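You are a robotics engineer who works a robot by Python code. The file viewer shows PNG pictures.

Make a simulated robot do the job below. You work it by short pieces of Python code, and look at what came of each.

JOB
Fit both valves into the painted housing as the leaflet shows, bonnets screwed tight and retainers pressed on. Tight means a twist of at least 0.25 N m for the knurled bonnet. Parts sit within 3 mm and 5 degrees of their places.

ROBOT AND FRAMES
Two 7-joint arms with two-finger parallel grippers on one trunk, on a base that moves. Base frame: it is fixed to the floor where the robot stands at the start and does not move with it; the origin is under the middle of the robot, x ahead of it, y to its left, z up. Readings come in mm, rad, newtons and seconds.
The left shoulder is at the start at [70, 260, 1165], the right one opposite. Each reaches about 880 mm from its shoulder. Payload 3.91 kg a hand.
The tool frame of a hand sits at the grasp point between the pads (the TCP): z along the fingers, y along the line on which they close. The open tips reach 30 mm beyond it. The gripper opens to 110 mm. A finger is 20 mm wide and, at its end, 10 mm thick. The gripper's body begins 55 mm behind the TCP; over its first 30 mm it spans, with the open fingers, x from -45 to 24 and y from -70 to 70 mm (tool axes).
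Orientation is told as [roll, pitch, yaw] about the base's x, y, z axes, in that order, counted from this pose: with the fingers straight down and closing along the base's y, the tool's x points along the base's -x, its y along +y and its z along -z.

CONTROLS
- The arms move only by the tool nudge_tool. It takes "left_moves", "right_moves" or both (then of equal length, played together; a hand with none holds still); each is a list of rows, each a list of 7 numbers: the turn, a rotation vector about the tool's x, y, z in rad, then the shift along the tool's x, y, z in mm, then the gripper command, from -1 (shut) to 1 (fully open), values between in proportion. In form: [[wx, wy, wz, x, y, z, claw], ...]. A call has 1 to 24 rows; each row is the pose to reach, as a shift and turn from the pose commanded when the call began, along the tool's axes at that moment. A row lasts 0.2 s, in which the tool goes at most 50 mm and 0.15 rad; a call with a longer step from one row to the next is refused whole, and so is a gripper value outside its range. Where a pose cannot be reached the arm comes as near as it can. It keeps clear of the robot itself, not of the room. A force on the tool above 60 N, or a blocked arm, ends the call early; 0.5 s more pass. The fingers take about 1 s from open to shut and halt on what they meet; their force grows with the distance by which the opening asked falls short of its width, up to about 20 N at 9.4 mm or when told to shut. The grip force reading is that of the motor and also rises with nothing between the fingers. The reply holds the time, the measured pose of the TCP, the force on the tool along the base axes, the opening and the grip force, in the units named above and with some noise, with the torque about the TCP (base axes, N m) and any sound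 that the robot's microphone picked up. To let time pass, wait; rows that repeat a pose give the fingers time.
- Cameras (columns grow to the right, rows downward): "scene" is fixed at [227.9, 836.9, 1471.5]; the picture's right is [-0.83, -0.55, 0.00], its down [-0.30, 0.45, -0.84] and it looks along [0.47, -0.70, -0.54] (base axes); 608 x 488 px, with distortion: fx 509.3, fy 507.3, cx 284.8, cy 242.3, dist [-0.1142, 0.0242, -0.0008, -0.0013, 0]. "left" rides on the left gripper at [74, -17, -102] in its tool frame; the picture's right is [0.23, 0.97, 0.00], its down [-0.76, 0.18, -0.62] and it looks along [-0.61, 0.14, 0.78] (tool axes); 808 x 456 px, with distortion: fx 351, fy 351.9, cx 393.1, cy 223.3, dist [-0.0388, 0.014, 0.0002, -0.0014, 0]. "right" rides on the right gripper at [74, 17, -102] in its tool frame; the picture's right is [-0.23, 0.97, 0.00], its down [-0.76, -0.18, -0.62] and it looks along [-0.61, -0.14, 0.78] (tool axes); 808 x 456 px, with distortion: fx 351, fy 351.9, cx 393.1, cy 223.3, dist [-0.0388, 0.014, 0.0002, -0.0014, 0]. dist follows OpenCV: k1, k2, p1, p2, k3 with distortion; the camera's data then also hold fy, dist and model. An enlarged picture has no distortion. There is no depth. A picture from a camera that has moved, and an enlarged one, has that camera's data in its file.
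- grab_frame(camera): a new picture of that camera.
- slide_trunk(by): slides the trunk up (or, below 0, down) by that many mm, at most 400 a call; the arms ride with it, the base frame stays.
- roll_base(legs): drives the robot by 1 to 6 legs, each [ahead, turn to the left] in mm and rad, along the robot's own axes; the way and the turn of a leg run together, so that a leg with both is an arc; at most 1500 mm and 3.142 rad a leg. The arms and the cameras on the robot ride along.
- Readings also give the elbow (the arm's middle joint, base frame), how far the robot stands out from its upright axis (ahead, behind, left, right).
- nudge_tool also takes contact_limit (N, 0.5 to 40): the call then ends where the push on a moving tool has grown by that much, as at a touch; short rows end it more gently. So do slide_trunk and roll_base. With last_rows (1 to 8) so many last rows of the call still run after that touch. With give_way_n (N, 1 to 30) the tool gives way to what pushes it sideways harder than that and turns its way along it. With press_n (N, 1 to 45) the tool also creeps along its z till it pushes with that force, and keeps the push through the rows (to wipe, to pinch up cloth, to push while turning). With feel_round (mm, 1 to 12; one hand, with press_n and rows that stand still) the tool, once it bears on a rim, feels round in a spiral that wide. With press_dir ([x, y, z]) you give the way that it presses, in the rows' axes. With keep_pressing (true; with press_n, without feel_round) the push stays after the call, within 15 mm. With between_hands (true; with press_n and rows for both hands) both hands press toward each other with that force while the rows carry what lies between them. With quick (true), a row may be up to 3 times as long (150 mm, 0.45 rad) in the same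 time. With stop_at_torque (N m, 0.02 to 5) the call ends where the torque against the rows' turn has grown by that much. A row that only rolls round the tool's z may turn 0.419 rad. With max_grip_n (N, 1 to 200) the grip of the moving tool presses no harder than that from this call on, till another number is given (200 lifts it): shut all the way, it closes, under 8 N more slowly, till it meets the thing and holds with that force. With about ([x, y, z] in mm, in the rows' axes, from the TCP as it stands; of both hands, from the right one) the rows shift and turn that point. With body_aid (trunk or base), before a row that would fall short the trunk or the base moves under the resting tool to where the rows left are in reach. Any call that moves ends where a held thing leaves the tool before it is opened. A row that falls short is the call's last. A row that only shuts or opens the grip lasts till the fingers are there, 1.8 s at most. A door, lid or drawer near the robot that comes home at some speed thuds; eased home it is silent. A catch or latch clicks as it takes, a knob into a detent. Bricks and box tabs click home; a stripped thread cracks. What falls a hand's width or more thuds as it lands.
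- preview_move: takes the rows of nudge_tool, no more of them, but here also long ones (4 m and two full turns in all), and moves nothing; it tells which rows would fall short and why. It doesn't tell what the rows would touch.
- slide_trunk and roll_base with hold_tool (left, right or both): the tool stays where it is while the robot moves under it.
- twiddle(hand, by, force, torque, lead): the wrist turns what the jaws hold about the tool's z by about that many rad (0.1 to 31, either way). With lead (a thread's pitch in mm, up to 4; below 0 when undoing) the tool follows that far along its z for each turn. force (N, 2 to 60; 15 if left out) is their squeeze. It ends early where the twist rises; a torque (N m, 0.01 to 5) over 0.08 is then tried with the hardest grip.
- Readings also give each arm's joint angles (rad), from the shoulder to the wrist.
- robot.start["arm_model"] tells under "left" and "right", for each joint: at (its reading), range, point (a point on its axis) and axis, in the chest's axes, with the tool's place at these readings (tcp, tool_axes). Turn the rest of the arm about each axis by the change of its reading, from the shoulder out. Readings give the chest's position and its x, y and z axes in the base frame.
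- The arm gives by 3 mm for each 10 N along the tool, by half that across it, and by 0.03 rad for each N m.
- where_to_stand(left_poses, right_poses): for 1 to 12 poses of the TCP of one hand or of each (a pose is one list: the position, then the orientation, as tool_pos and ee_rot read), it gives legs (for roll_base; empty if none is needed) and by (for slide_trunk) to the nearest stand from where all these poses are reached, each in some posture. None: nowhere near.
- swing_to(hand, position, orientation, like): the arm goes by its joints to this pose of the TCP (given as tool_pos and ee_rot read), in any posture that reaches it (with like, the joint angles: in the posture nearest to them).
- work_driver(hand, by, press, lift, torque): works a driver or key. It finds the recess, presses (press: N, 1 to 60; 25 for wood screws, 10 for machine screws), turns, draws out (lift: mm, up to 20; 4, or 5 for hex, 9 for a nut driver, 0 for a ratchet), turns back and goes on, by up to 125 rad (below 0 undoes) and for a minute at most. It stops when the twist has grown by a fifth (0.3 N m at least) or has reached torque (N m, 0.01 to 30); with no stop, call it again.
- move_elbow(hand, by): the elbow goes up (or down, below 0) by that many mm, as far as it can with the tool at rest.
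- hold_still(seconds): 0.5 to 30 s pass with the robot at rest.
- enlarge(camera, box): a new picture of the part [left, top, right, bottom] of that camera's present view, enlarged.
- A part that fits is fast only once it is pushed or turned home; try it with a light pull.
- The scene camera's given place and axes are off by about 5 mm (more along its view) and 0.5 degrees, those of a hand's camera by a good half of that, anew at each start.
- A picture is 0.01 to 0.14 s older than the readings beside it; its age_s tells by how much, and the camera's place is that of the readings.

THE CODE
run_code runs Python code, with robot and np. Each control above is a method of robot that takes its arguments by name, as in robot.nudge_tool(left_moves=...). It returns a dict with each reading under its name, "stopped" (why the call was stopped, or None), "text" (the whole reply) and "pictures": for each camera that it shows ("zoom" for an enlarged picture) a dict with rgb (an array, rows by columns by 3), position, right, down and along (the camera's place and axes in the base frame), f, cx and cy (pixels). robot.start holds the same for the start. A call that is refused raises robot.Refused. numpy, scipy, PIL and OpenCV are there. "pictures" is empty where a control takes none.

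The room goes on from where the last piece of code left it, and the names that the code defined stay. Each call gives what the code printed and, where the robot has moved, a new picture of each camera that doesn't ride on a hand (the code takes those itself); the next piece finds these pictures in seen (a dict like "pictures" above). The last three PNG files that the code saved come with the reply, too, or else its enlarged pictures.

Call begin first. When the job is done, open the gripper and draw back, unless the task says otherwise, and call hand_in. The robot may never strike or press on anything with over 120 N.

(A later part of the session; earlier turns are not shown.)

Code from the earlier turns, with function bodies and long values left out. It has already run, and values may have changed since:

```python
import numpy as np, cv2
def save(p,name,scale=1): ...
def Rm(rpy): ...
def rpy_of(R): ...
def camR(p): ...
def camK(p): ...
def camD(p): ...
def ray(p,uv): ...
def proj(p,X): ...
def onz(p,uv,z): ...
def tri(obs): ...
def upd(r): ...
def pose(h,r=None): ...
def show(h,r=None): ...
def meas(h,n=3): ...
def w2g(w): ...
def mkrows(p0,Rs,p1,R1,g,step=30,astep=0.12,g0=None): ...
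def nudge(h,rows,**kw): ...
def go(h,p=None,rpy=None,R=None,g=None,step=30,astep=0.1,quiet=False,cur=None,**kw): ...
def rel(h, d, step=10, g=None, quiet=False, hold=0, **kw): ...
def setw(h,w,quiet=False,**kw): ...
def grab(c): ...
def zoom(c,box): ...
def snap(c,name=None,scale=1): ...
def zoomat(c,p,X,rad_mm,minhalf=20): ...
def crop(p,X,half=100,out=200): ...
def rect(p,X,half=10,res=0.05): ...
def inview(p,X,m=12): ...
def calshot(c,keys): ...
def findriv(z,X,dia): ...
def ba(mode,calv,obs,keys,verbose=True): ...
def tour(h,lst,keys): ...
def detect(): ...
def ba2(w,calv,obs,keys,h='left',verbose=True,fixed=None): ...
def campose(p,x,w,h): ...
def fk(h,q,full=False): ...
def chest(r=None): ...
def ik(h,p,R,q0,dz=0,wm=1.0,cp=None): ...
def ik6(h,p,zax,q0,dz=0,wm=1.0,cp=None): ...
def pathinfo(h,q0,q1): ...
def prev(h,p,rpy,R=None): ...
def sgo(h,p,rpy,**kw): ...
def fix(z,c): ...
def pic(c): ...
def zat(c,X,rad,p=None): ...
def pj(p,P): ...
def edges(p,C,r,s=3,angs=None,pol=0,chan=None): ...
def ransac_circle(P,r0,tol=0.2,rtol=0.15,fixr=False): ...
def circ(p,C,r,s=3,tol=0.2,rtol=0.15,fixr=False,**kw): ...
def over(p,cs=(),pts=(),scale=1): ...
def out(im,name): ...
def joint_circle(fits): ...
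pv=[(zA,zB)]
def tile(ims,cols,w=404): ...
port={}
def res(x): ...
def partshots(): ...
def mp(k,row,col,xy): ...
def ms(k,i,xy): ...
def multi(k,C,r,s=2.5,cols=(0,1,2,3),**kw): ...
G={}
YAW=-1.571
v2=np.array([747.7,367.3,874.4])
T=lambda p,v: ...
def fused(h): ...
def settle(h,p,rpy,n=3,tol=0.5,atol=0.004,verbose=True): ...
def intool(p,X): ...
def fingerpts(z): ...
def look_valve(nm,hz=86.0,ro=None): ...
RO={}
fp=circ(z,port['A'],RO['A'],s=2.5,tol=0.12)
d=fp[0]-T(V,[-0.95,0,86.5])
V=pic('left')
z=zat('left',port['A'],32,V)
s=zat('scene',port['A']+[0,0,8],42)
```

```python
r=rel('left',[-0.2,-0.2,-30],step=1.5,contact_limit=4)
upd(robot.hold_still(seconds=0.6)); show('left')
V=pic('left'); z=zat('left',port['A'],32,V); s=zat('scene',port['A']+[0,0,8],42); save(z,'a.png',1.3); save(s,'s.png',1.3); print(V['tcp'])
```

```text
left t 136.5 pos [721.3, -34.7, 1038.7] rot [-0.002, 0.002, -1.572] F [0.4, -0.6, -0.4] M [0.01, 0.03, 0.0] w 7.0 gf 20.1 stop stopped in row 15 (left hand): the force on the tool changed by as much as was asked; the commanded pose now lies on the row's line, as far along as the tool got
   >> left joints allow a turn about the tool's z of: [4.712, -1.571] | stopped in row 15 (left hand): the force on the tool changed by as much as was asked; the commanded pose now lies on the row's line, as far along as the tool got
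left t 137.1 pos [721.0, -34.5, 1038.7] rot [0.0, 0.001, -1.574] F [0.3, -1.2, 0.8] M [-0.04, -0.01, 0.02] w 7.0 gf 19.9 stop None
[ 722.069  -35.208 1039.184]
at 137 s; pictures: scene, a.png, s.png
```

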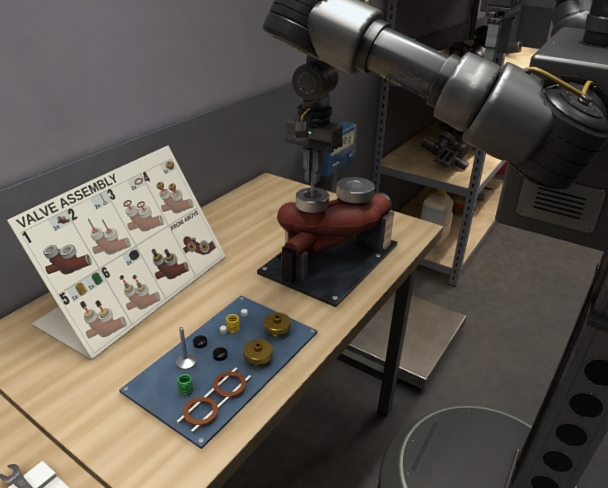

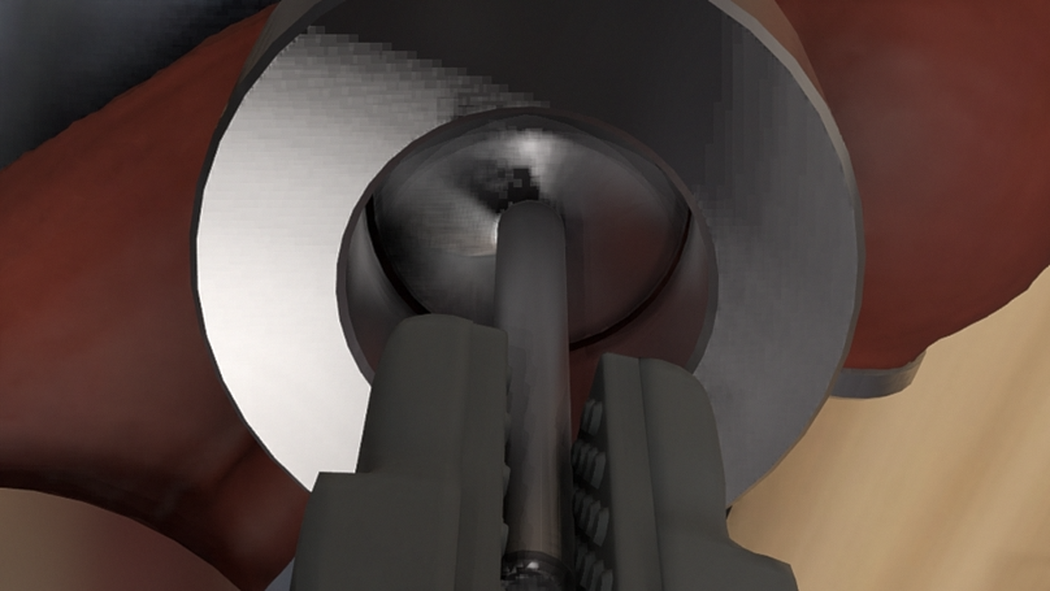

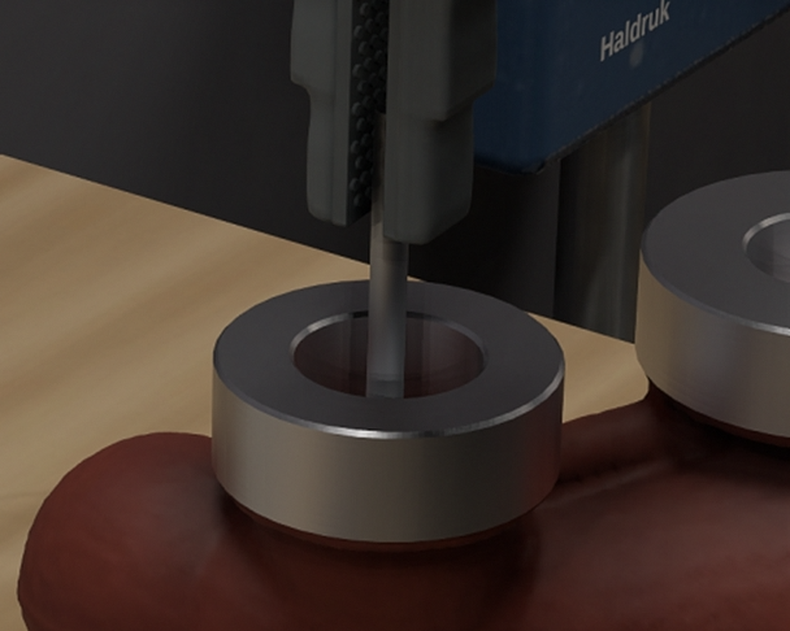

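```python
for nm,j in(('A',0),('B',1)):
  ims=[]
  for i in (0,1,4,5):
    z=pv[i][j]; f=circ(z,port[nm],20.8,s=1.2,tol=0.12); 
    ims.append(over(z,[(f[0]-[0,0,29],19.6)]))
  out(tile(ims,2,600),nm+'.png')
setw('left',14); setw('left',30)
rel('left',[0,0,42],step=8); upd(robot.hold_still(seconds=0.5))
tipA=np.array([*port['A'][:2],1033.8])
V=pic('left'); z=zat('left',tipA,20,V); s=zat('scene',tipA-[0,0,25],42); out(tile([over(z,[(tipA,2.6)]),over(s,[(tipA,2.6)])],2,700),'m.png')
```

```text
left t 137.9 pos [721.8, -33.1, 1036.2] rot [0.0, 0.001, -1.574] F [0.0, 0.3, 0.7] M [-0.03, -0.01, -0.03] w 14.1 gf 0.1 stop None
   >> left joints allow a turn about the tool's z of: [4.712, -1.571]
left t 138.5 pos [722.0, -33.3, 1036.1] rot [0.0, 0.001, -1.574] F [-0.4, 0.4, -0.2] M [-0.02, -0.01, 0.0] w 30.1 gf 0.1 stop None
   >> left joints allow a turn about the tool's z of: [4.712, -1.571]
left t 140.2 pos [721.4, -34.3, 1080.0] rot [0.0, -0.001, -1.574] F [0.4, -0.5, -0.2] M [-0.02, -0.01, 0.02] w 30.1 gf 0.0 stop None
   >> left joints allow a turn about the tool's z of: [4.712, -1.571]
at 141 s; pictures: scene, A.png, B.png, m.png
```

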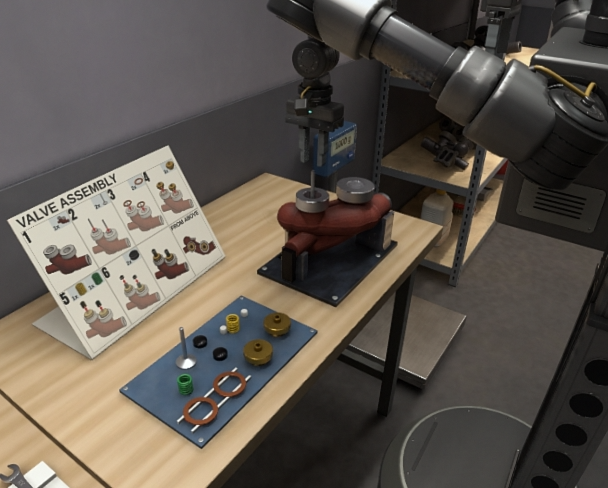

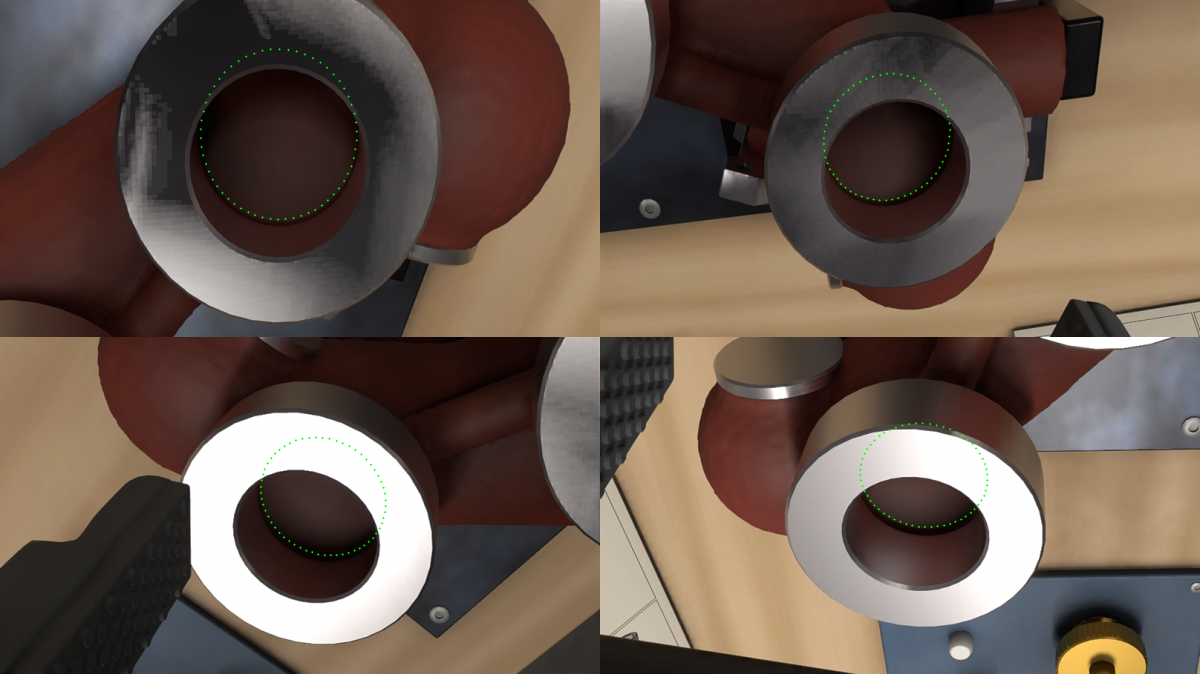

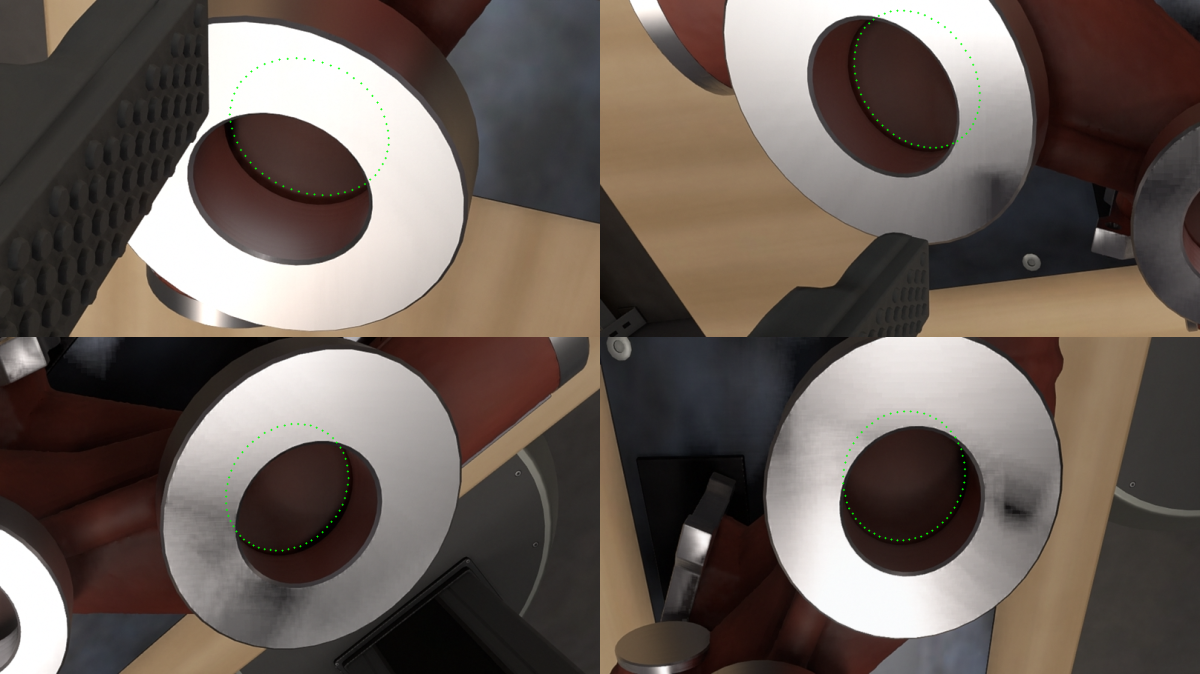

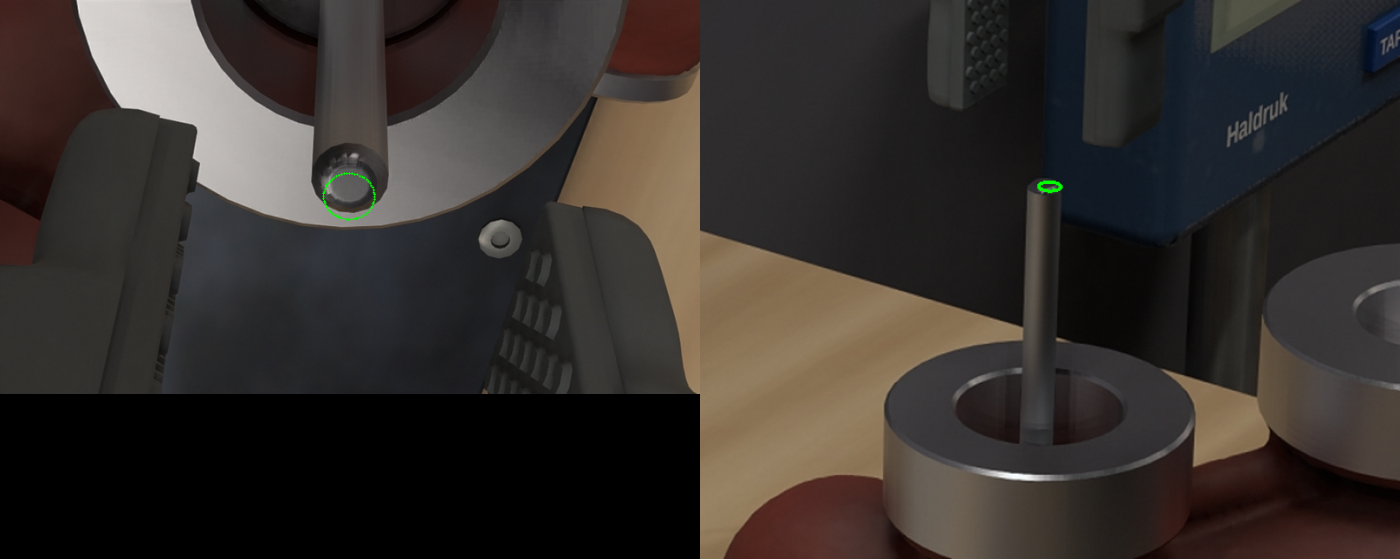

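```python
sgo('left',[720,-30,1110],[0,0,YAW],quiet=True)
sgo('left',[715,300,1100],[0,0,YAW],quiet=True)
sgo('left',[v2[0],v2[1],960],[0,0,YAW],quiet=True)
sgo('left',[v2[0],v2[1],915],[0,0,YAW],step=15); settle('left',[v2[0],v2[1],915],[0,0,YAW],n=1)
V=pic('left'); z=zat('left',v2,25,V); s=zat('scene',v2,40)
out(tile([over(z,[(v2,2.6),([v2[0],v2[1],793],18.7)],fingerpts(z)),over(s,[(v2,2.6)],fingerpts(z))],2,750),'m.png')
```

```text
left t 147.5 pos [746.9, 369.7, 915.4] rot [0.002, 0.003, -1.572] F [-0.8, -0.6, 1.0] M [0.02, 0.0, 0.0] w 30.1 gf 0.0 stop None
   >> left joints allow a turn about the tool's z of: [3.665, -2.618]
settled [747.208 366.783 915.497] [-0.004 -0.001 -1.573] iters 1
at 149 s; pictures: scene, m.png
```

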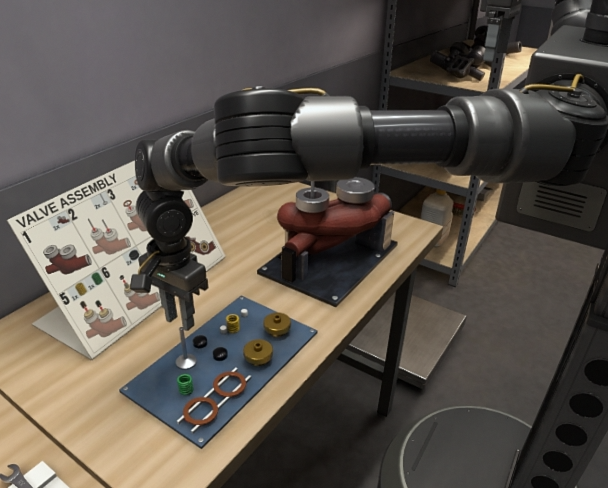

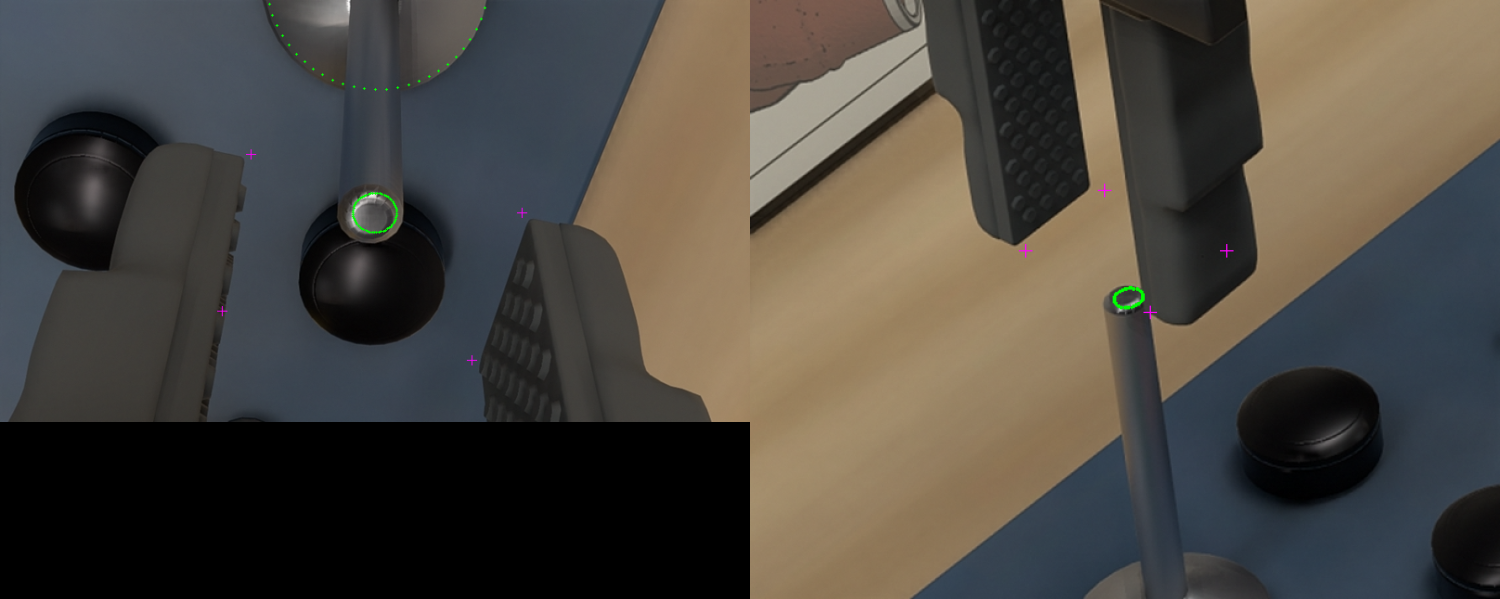

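```python
rel('left',[0.2,0,-36],step=8,contact_limit=5)
setw('left',14,quiet=True); setw('left',0,max_grip_n=20)
V=pic('left'); zg=V['tcp'][2]; print(V['tcp'],rpy_of(V['Rt']))
rel('left',[0,0,25],step=6)
V=pic('left'); z2=zat('left',T(V,[0,0,70]),32,V); hz=zg-793
f=circ(z2,T(z2,[0,0,hz]),18.9,s=2.5,tol=0.12); hoff=intool(z2,f[0]); print(hoff,f[1],len(f[2]))
sgo('left',[745,365,990],[0,0,YAW],step=20,quiet=True)
sgo('left',[670,250,1130],[0,0,YAW],quiet=True)
sgo('left',[660,-60,1130],[0,0,YAW],quiet=True)
P=port['B']; sgo('left',[P[0],P[1]+1,1110],[0,0,YAW],quiet=True)
sgo('left',[P[0],P[1]+1,1076],[0,0,YAW],step=10); upd(robot.hold_still(seconds=0.5))
def perr(nm,off,saveim=False):
    V=pic('left'); z=zat('left',port[nm],RO[nm]+6,V); fp=circ(z,port[nm],RO[nm],s=2.5,tol=0.12); d=fp[0]-T(V,off); print('port-part',d,'r',round(fp[1],2),len(fp[2]))
    return d,z,fp
d,z,fp=perr('B',hoff); s=zat('scene',P+[0,0,8],48)
out(tile([over(z2,[f[:2]]),over(z,[fp[:2],(T(z,hoff),19)]),over(s,[(T(z,hoff),19)])],2,750),'m.png')
```

```text
left t 150.8 pos [747.6, 368.2, 878.8] rot [-0.005, -0.002, -1.573] F [0.4, -0.5, 0.5] M [0.02, -0.02, 0.0] w 30.1 gf 0.1 stop None
   >> left joints allow a turn about the tool's z of: [3.665, -2.793]
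left t 152.2 pos [747.8, 368.4, 878.4] rot [-0.004, -0.003, -1.569] F [-0.3, -0.1, -0.5] M [0.04, -0.02, 0.05] w 6.9 gf 20.1 stop None
   >> left joints allow a turn about the tool's z of: [3.665, -2.793]
[748.305 368.034 878.551] [-0.004 -0.002 -1.568]
left t 153.7 pos [747.7, 366.8, 904.7] rot [-0.004, -0.003, -1.569] F [0.1, -0.6, -0.6] M [0.01, 0.05, 0.01] w 6.9 gf 20.0 stop None
   >> left joints allow a turn about the tool's z of: [3.665, -2.618]
[ 0.641  0.02  85.55 ] 19.061231589536078 68
left t 163.5 pos [668.0, -133.6, 1075.4] rot [-0.004, -0.002, -1.566] F [-0.1, 0.6, -0.6] M [0.0, 0.03, 0.0] w 6.9 gf 20.5 stop None
   >> left joints allow a turn about the tool's z of: [4.014, -1.222]
port-part [ -1.759  -0.272 -12.822] r 41.48 94
at 164 s; pictures: scene, m.png
```

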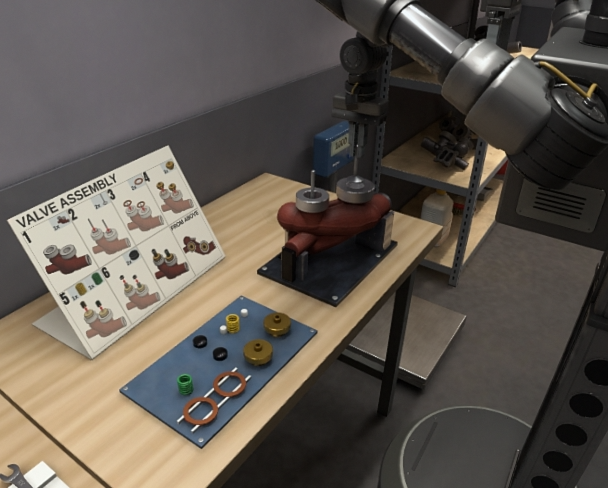

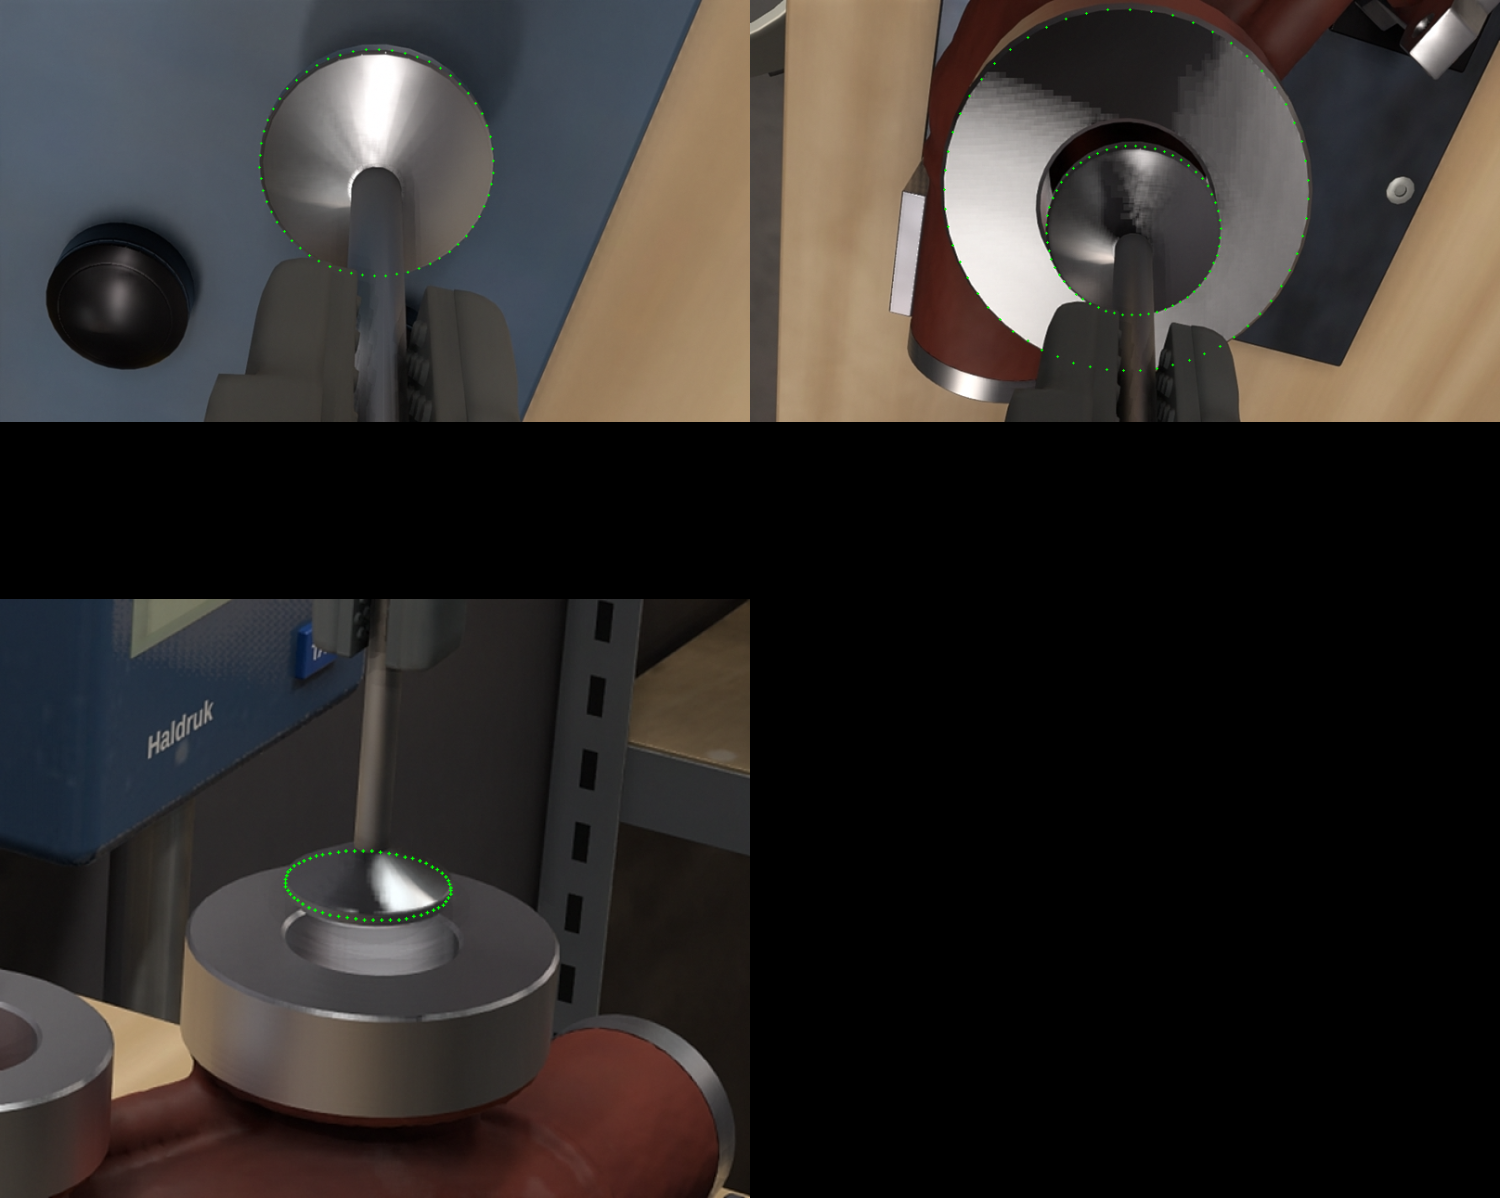

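```python
def perr(nm,off):
    V=pic('left'); z=zat('left',port[nm],RO[nm]+6,V); fp=circ(z,port[nm],RO[nm],s=2.5,tol=0.12)
    C=z['position']+(fp[0]-z['position'])*(1+0.6*(RO[nm]/fp[1]-1))
    d=C-T(V,off); print('port-part',d,'r',round(fp[1],2),len(fp[2]))
    return d,z,fp
d,z,fp=perr('B',hoff)
rel('left',[d[0],d[1],-5],step=2,hold=2,quiet=True)
for i in range(3):
    d,z,fp=perr('B',hoff)
    if np.hypot(*d[:2])<0.45: break
    rel('left',[d[0]*0.8,d[1]*0.8,-0.5],step=2,hold=2,quiet=True)
r=rel('left',[0,0,-14],step=1,contact_limit=4)
d,z,fp=perr('B',hoff); save(z,'a.png',1.3)
```

```text
port-part [ -1.691  -0.62  -13.746] r 41.49 93
port-part [-1.042  0.182 -9.902] r 41.84 94
port-part [ 0.745  1.005 -8.323] r 41.48 86
port-part [ 0.521  1.023 -7.877] r 41.51 87
left t 171.2 pos [665.8, -134.2, 1055.6] rot [-0.004, -0.002, -1.566] F [0.2, 0.1, -0.4] M [0.01, 0.0, 0.01] w 6.9 gf 19.9 stop None
   >> left joints allow a turn about the tool's z of: [4.014, -1.222]
port-part [-0.371 -0.035  6.109] r 41.51 85
at 171 s; pictures: scene, a.png
```

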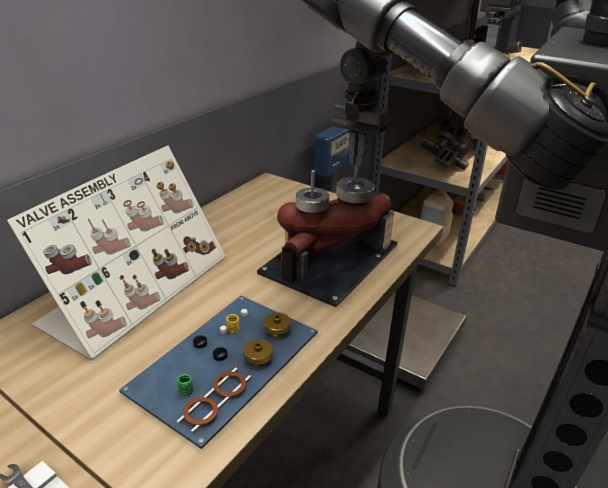

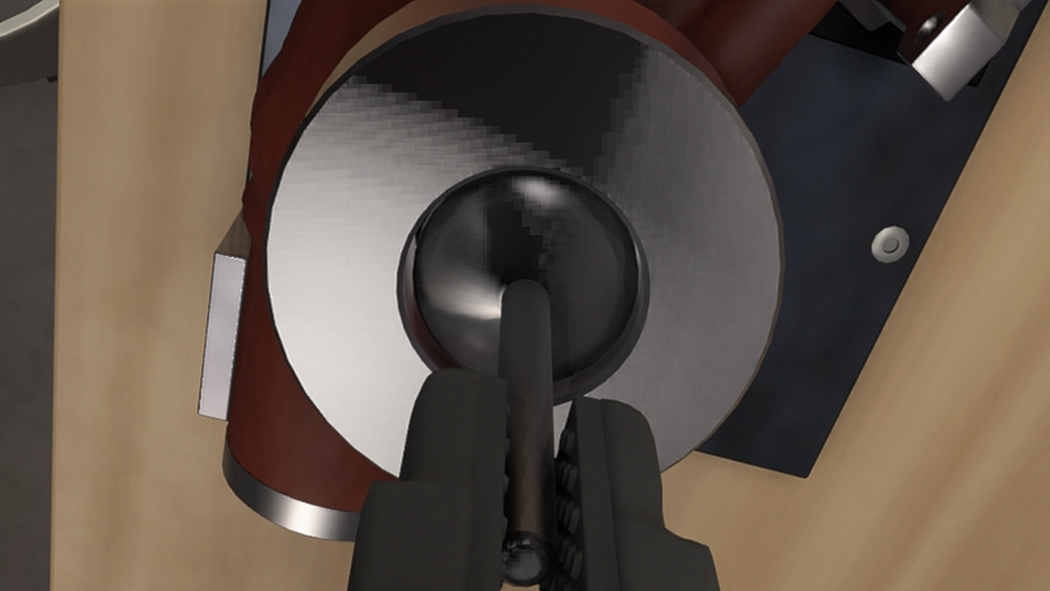

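```python
r=rel('left',[-0.2,0,-26],step=1.2,contact_limit=4)
V=pic('left'); print(V['tcp'],'bottom',V['tcp'][2]-(zg-789))
if r['stopped'] and V['tcp'][2]<1040.5:
    setw('left',14); setw('left',30,quiet=True)
    rel('left',[0,0,42],step=8); upd(robot.hold_still(seconds=0.5))
    tipB=np.array([*port['B'][:2],1033.8])
    V=pic('left'); z=zat('left',tipB,20,V); s=zat('scene',(tipA+tipB)/2-[0,0,25],60); out(tile([over(z,[(tipB,2.6)]),over(s,[(tipB,2.6),(tipA,2.6)])],2,700),'m.png')
```

```text
left t 175.5 pos [666.8, -133.8, 1037.2] rot [-0.004, -0.002, -1.566] F [-0.1, -0.5, -0.3] M [0.01, -0.01, 0.0] w 6.9 gf 20.0 stop stopped in row 19 (left hand): the force on the tool changed by as much as was asked; the commanded pose now lies on the row's line, as far along as the tool got
   >> left joints allow a turn about the tool's z of: [4.014, -1.222] | stopped in row 19 (left hand): the force on the tool changed by as much as was asked; the commanded pose now lies on the row's line, as far along as the tool got
[ 667.166 -134.553 1038.013] bottom 948.4611105216125
left t 176.5 pos [667.2, -134.2, 1036.6] rot [-0.003, -0.002, -1.566] F [-0.1, -0.5, -0.3] M [0.0, 0.03, -0.01] w 14.1 gf 0.0 stop None
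   >> left joints allow a turn about the tool's z of: [4.014, -1.222]
left t 178.7 pos [665.7, -133.9, 1079.1] rot [-0.003, -0.002, -1.566] F [0.6, 0.3, -0.4] M [0.02, 0.01, -0.01] w 30.3 gf 0.2 stop None
   >> left joints allow a turn about the tool's z of: [4.189, -1.222]
at 179 s; pictures: scene, m.png
```

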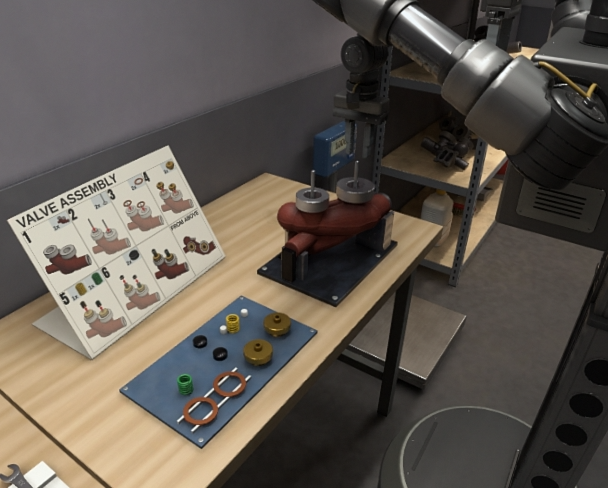

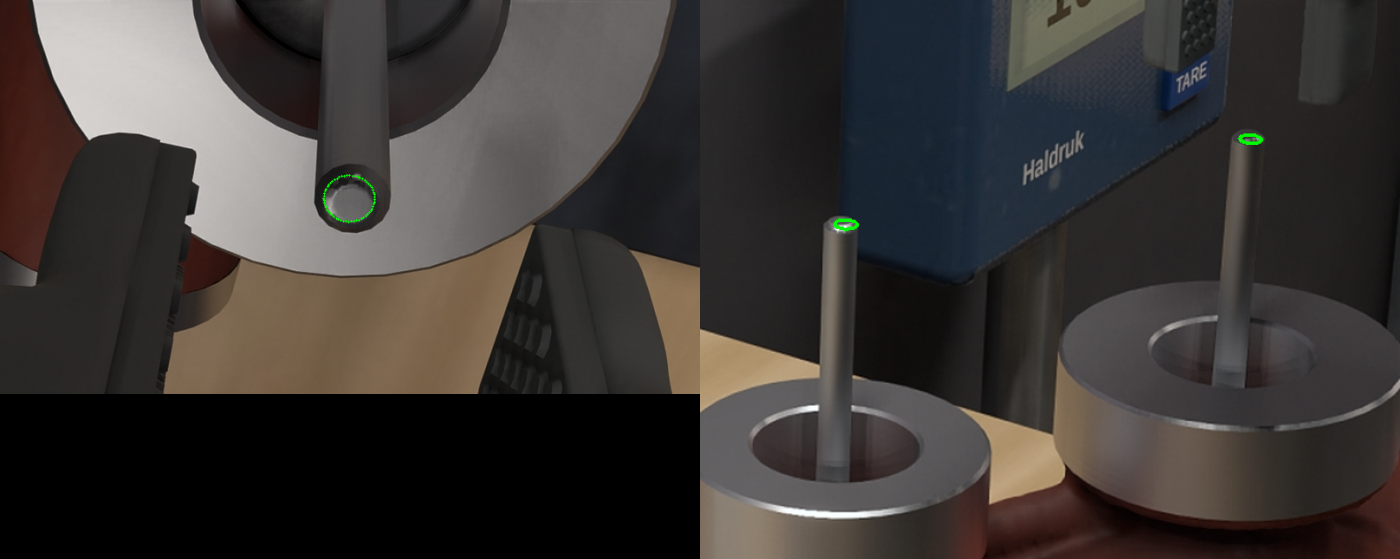

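```python
g1=G['g1'][:3].copy(); g2=G['g2'][:3].copy()
sgo('left',[660,-120,1110],[0,0,YAW],quiet=True)
sgo('left',[650,250,1100],[0,0,YAW],quiet=True,g=w2g(70))
sgo('left',[g2[0],g2[1],920],[0,0,YAW],quiet=True)
sgo('left',[g2[0],g2[1],850],[0,0,YAW],step=15); settle('left',[g2[0],g2[1],850],[0,0,YAW],n=1)
def gask(C):
    V=pic('left'); z=zat('left',C,40,V); f=circ(z,C,20.6,s=3,tol=0.12); print('gasket',f[0],round(f[1],2),len(f[2]),'tool',V['tcp'],rpy_of(V['Rt']),'in tool',intool(V,f[0])); return z,f
z,f=gask(g2); s=zat('scene',g2+[0,0,10],50)
out(tile([over(z,[f[:2]],fingerpts(z)),over(s,[f[:2]],fingerpts(z))],2,750),'m.png')
```

```text
left t 187.0 pos [640.6, 367.1, 848.4] rot [0.001, 0.003, -1.572] F [0.4, 0.9, 0.5] M [0.02, 0.01, 0.0] w 70.3 gf 0.1 stop None
   >> left joints allow a turn about the tool's z of: [3.665, -2.443]
settled [643.882 369.374 850.097] [ 0.001  0.002 -1.571] iters 1
gasket [642.137 369.89  798.929] 20.65 95 tool [643.882 369.374 850.097] [ 0.001  0.002 -1.571] in tool [ 0.427 -1.816 51.166]
at 188 s; pictures: scene, m.png
```

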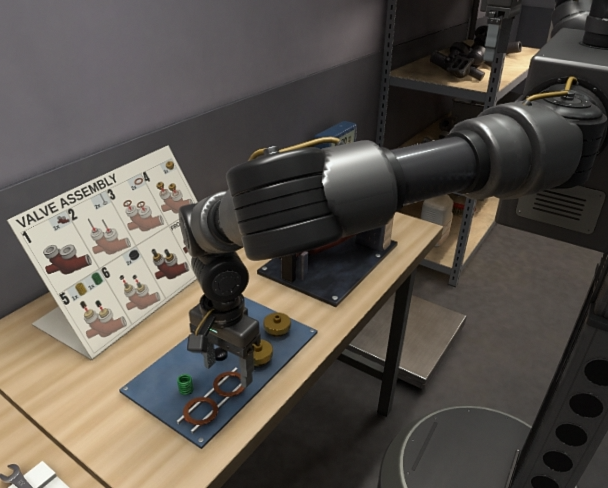

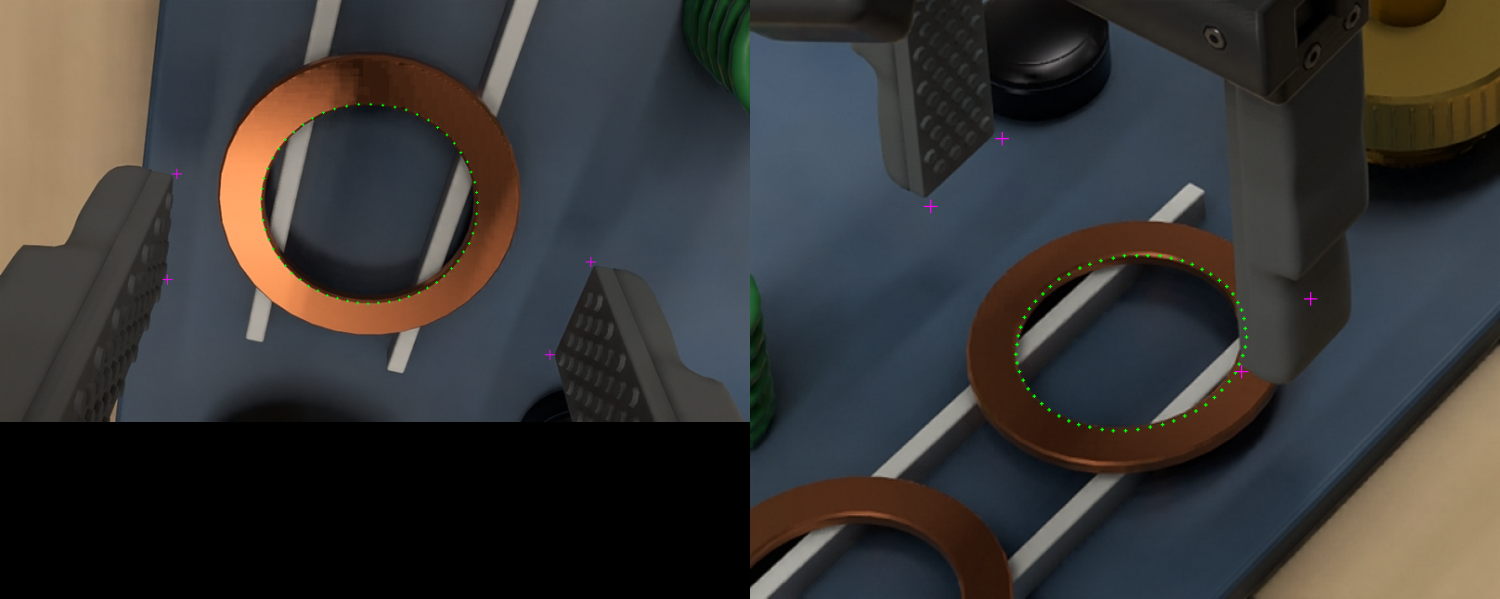

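```python
V=pic('left'); d=f[0]-V['tcp']
rel('left',[d[0],d[1],824-V['tcp'][2]],step=5,contact_limit=4,hold=1)
z,f=gask(f[0]); s=zat('scene',g2+[0,0,5],40)
out(over(z,[f[:2]],fingerpts(z),scale=1.4),'a.png'); out(over(s,[],fingerpts(z),scale=1.6),'s.png')
```

```text
left t 190.1 pos [642.8, 371.8, 824.0] rot [0.001, 0.003, -1.572] F [-0.3, -1.0, 0.3] M [-0.01, -0.01, -0.03] w 70.3 gf 0.1 stop None
   >> left joints allow a turn about the tool's z of: [3.665, -2.443]
gasket [643.176 369.878 798.929] 20.63 81 tool [642.218 371.276 824.384] [ 0.002  0.002 -1.572] in tool [-1.456  0.901 25.454]
at 190 s; pictures: scene, a.png, s.png
```

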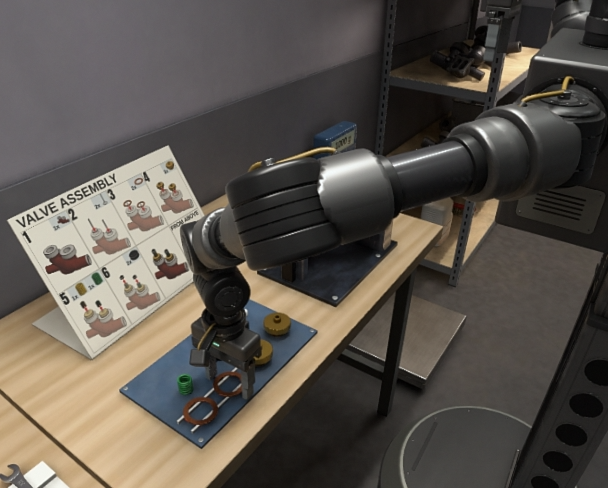

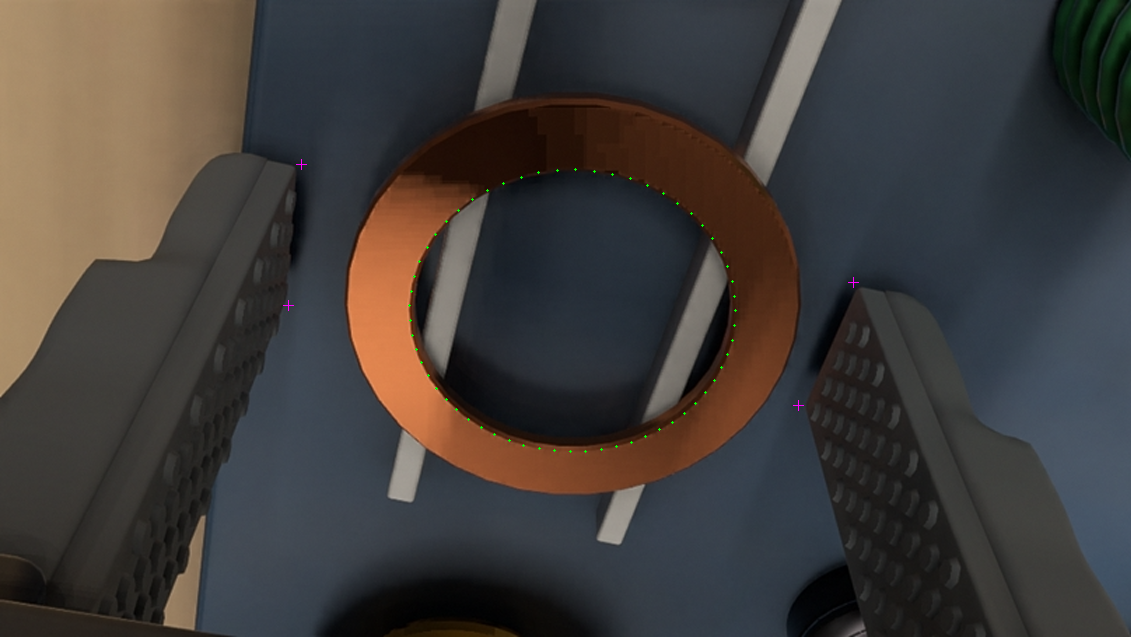

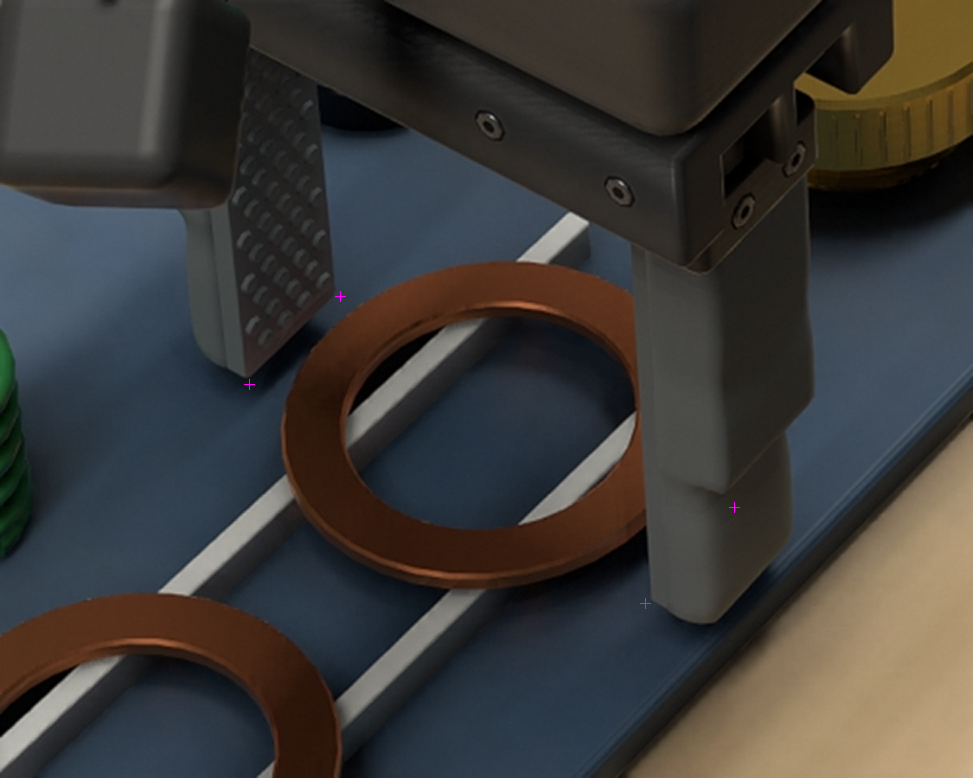

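```python
rel('left',[0.6,-1.0,-0.6],step=2,hold=1,quiet=True)
z,f=gask(f[0])
setw('left',62,quiet=True); setw('left',40,max_grip_n=10)
z0,f=gask(f[0]); goff=intool(z0,f[0])
rel('left',[0,0,15],step=4)
V=pic('left'); z,f=gask(T(V,goff)); s=zat('scene',f[0],40)
out(tile([over(z0),over(z,[f[:2]]),over(s,[f[:2]])],2,750),'m.png')
```

```text
gasket [642.455 370.687 798.929] 20.4 67 tool [643.043 370.05  823.35 ] [ 0.001  0.002 -1.572] in tool [ 0.599 -0.609 24.421]
left t 192.5 pos [643.1, 368.7, 823.3] rot [-0.006, -0.002, -1.572] F [-0.6, 0.6, -0.1] M [-0.02, 0.01, -0.02] w 57.4 gf 9.9 stop None
   >> left joints allow a turn about the tool's z of: [3.665, -2.443]
gasket [642.908 369.217 798.929] 20.52 61 tool [643.079 369.052 823.26 ] [-0.006 -0.002 -1.571] in tool [ 0.208 -0.027 24.331]
left t 193.7 pos [643.9, 371.8, 838.7] rot [-0.006, 0.0, -1.572] F [0.4, -0.9, 0.2] M [0.0, 0.01, 0.02] w 57.4 gf 9.5 stop None
   >> left joints allow a turn about the tool's z of: [3.665, -2.443]
gasket [643.659 371.097 814.6  ] 20.31 67 tool [644.116 370.857 838.931] [-0.006 -0.001 -1.571] in tool [ 0.273 -0.301 24.333]
at 194 s; pictures: scene, m.png
```

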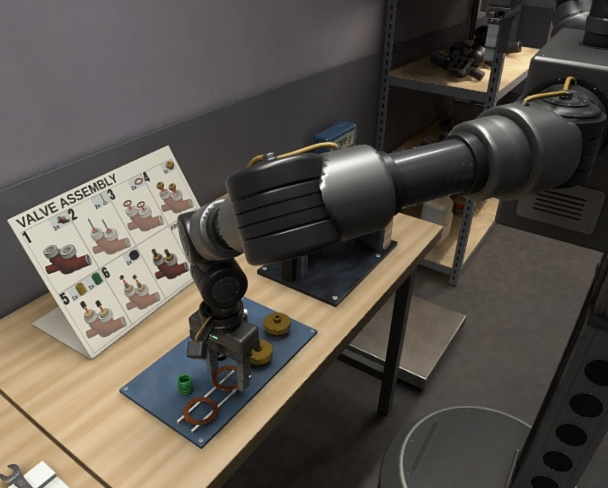

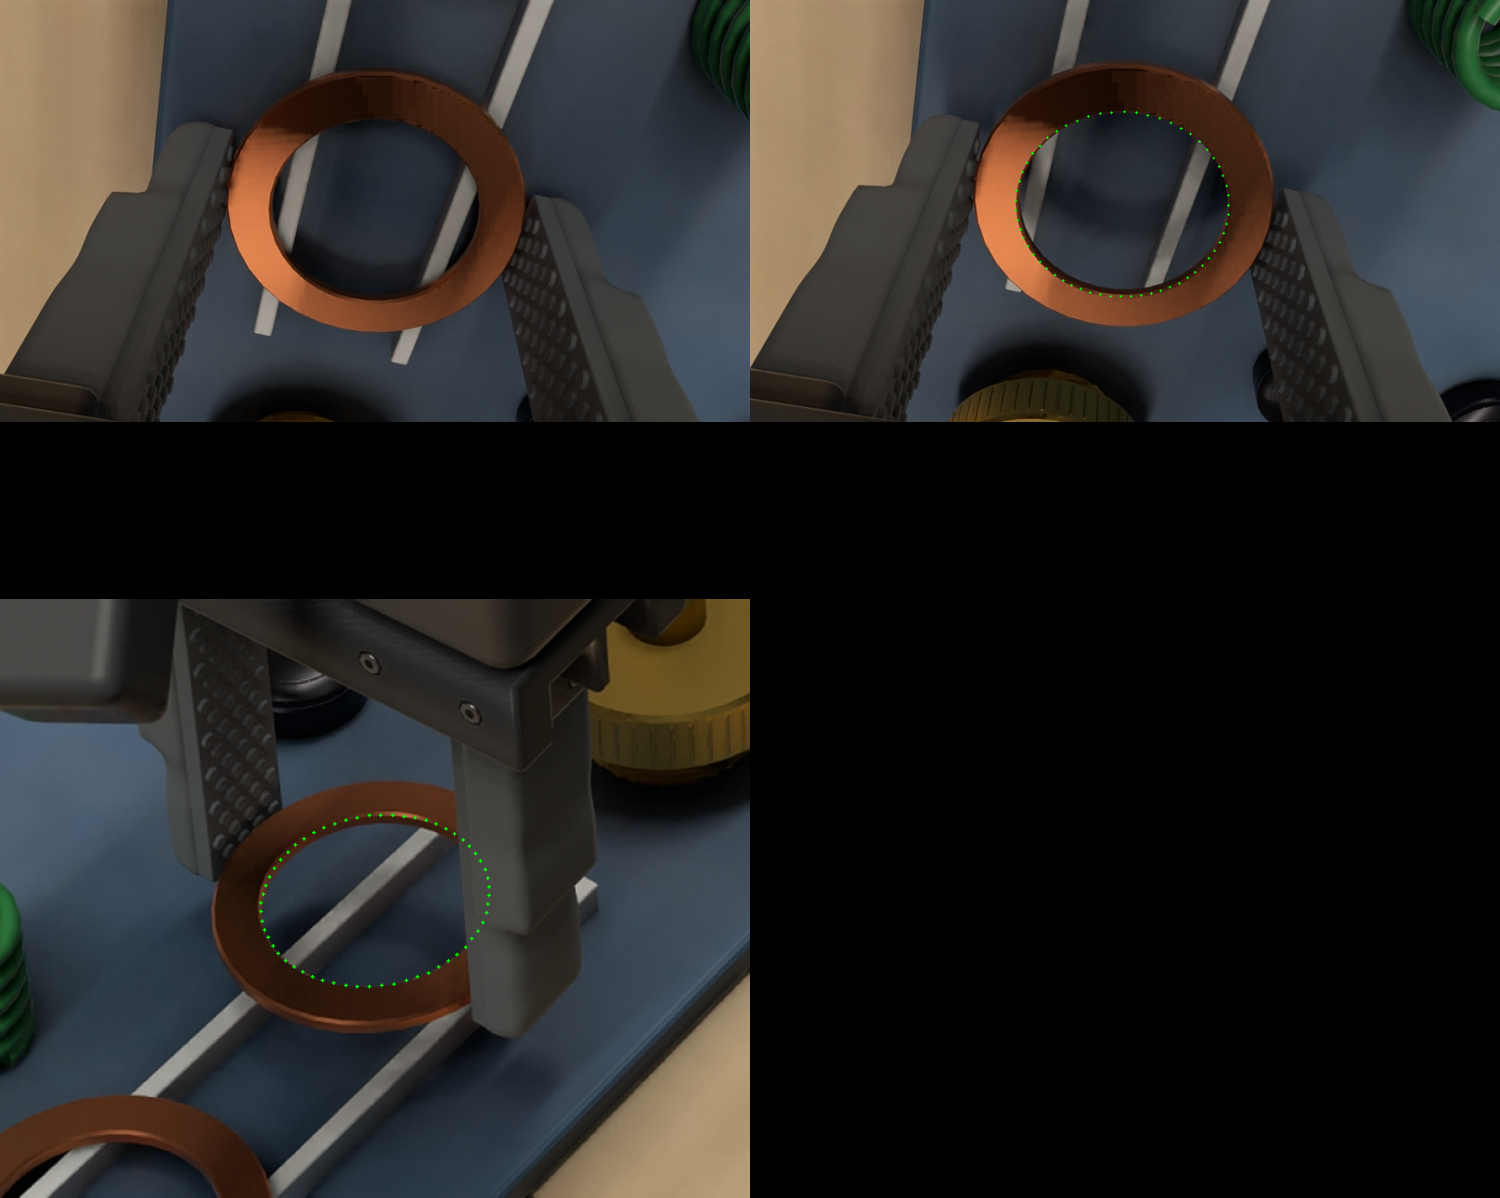

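```python
def carry(nm,z,zc=1110):
    P=port[nm]; p0,_=pose('left')
    sgo('left',[p0[0],min(p0[1],400),960],[0,0,YAW],step=20,quiet=True)
    sgo('left',[670,250,zc],[0,0,YAW],quiet=True)
    sgo('left',[P[0],P[1],zc],[0,0,YAW],quiet=True)
    sgo('left',[P[0],P[1],z],[0,0,YAW],step=10); upd(robot.hold_still(seconds=0.5))
carry('A',1075)
V=pic('left'); z,f=gask(T(V,goff))
s=zat('scene',tipA,55)
out(tile([over(z,[f[:2]],[tipA]),over(s,[f[:2]])],2,750),'m.png')
```

```text
left t 201.5 pos [723.4, -40.4, 1074.6] rot [-0.001, -0.001, -1.569] F [-0.7, -0.5, -0.3] M [-0.01, -0.01, 0.0] w 57.4 gf 9.1 stop None
   >> left joints allow a turn about the tool's z of: [4.712, -1.571]
gasket [ 723.693  -41.152 1051.312] 20.46 77 tool [ 723.682  -41.239 1075.643] [-0.    -0.001 -1.569] in tool [ 0.113  0.017 24.332]
at 202 s; pictures: scene, m.png
```

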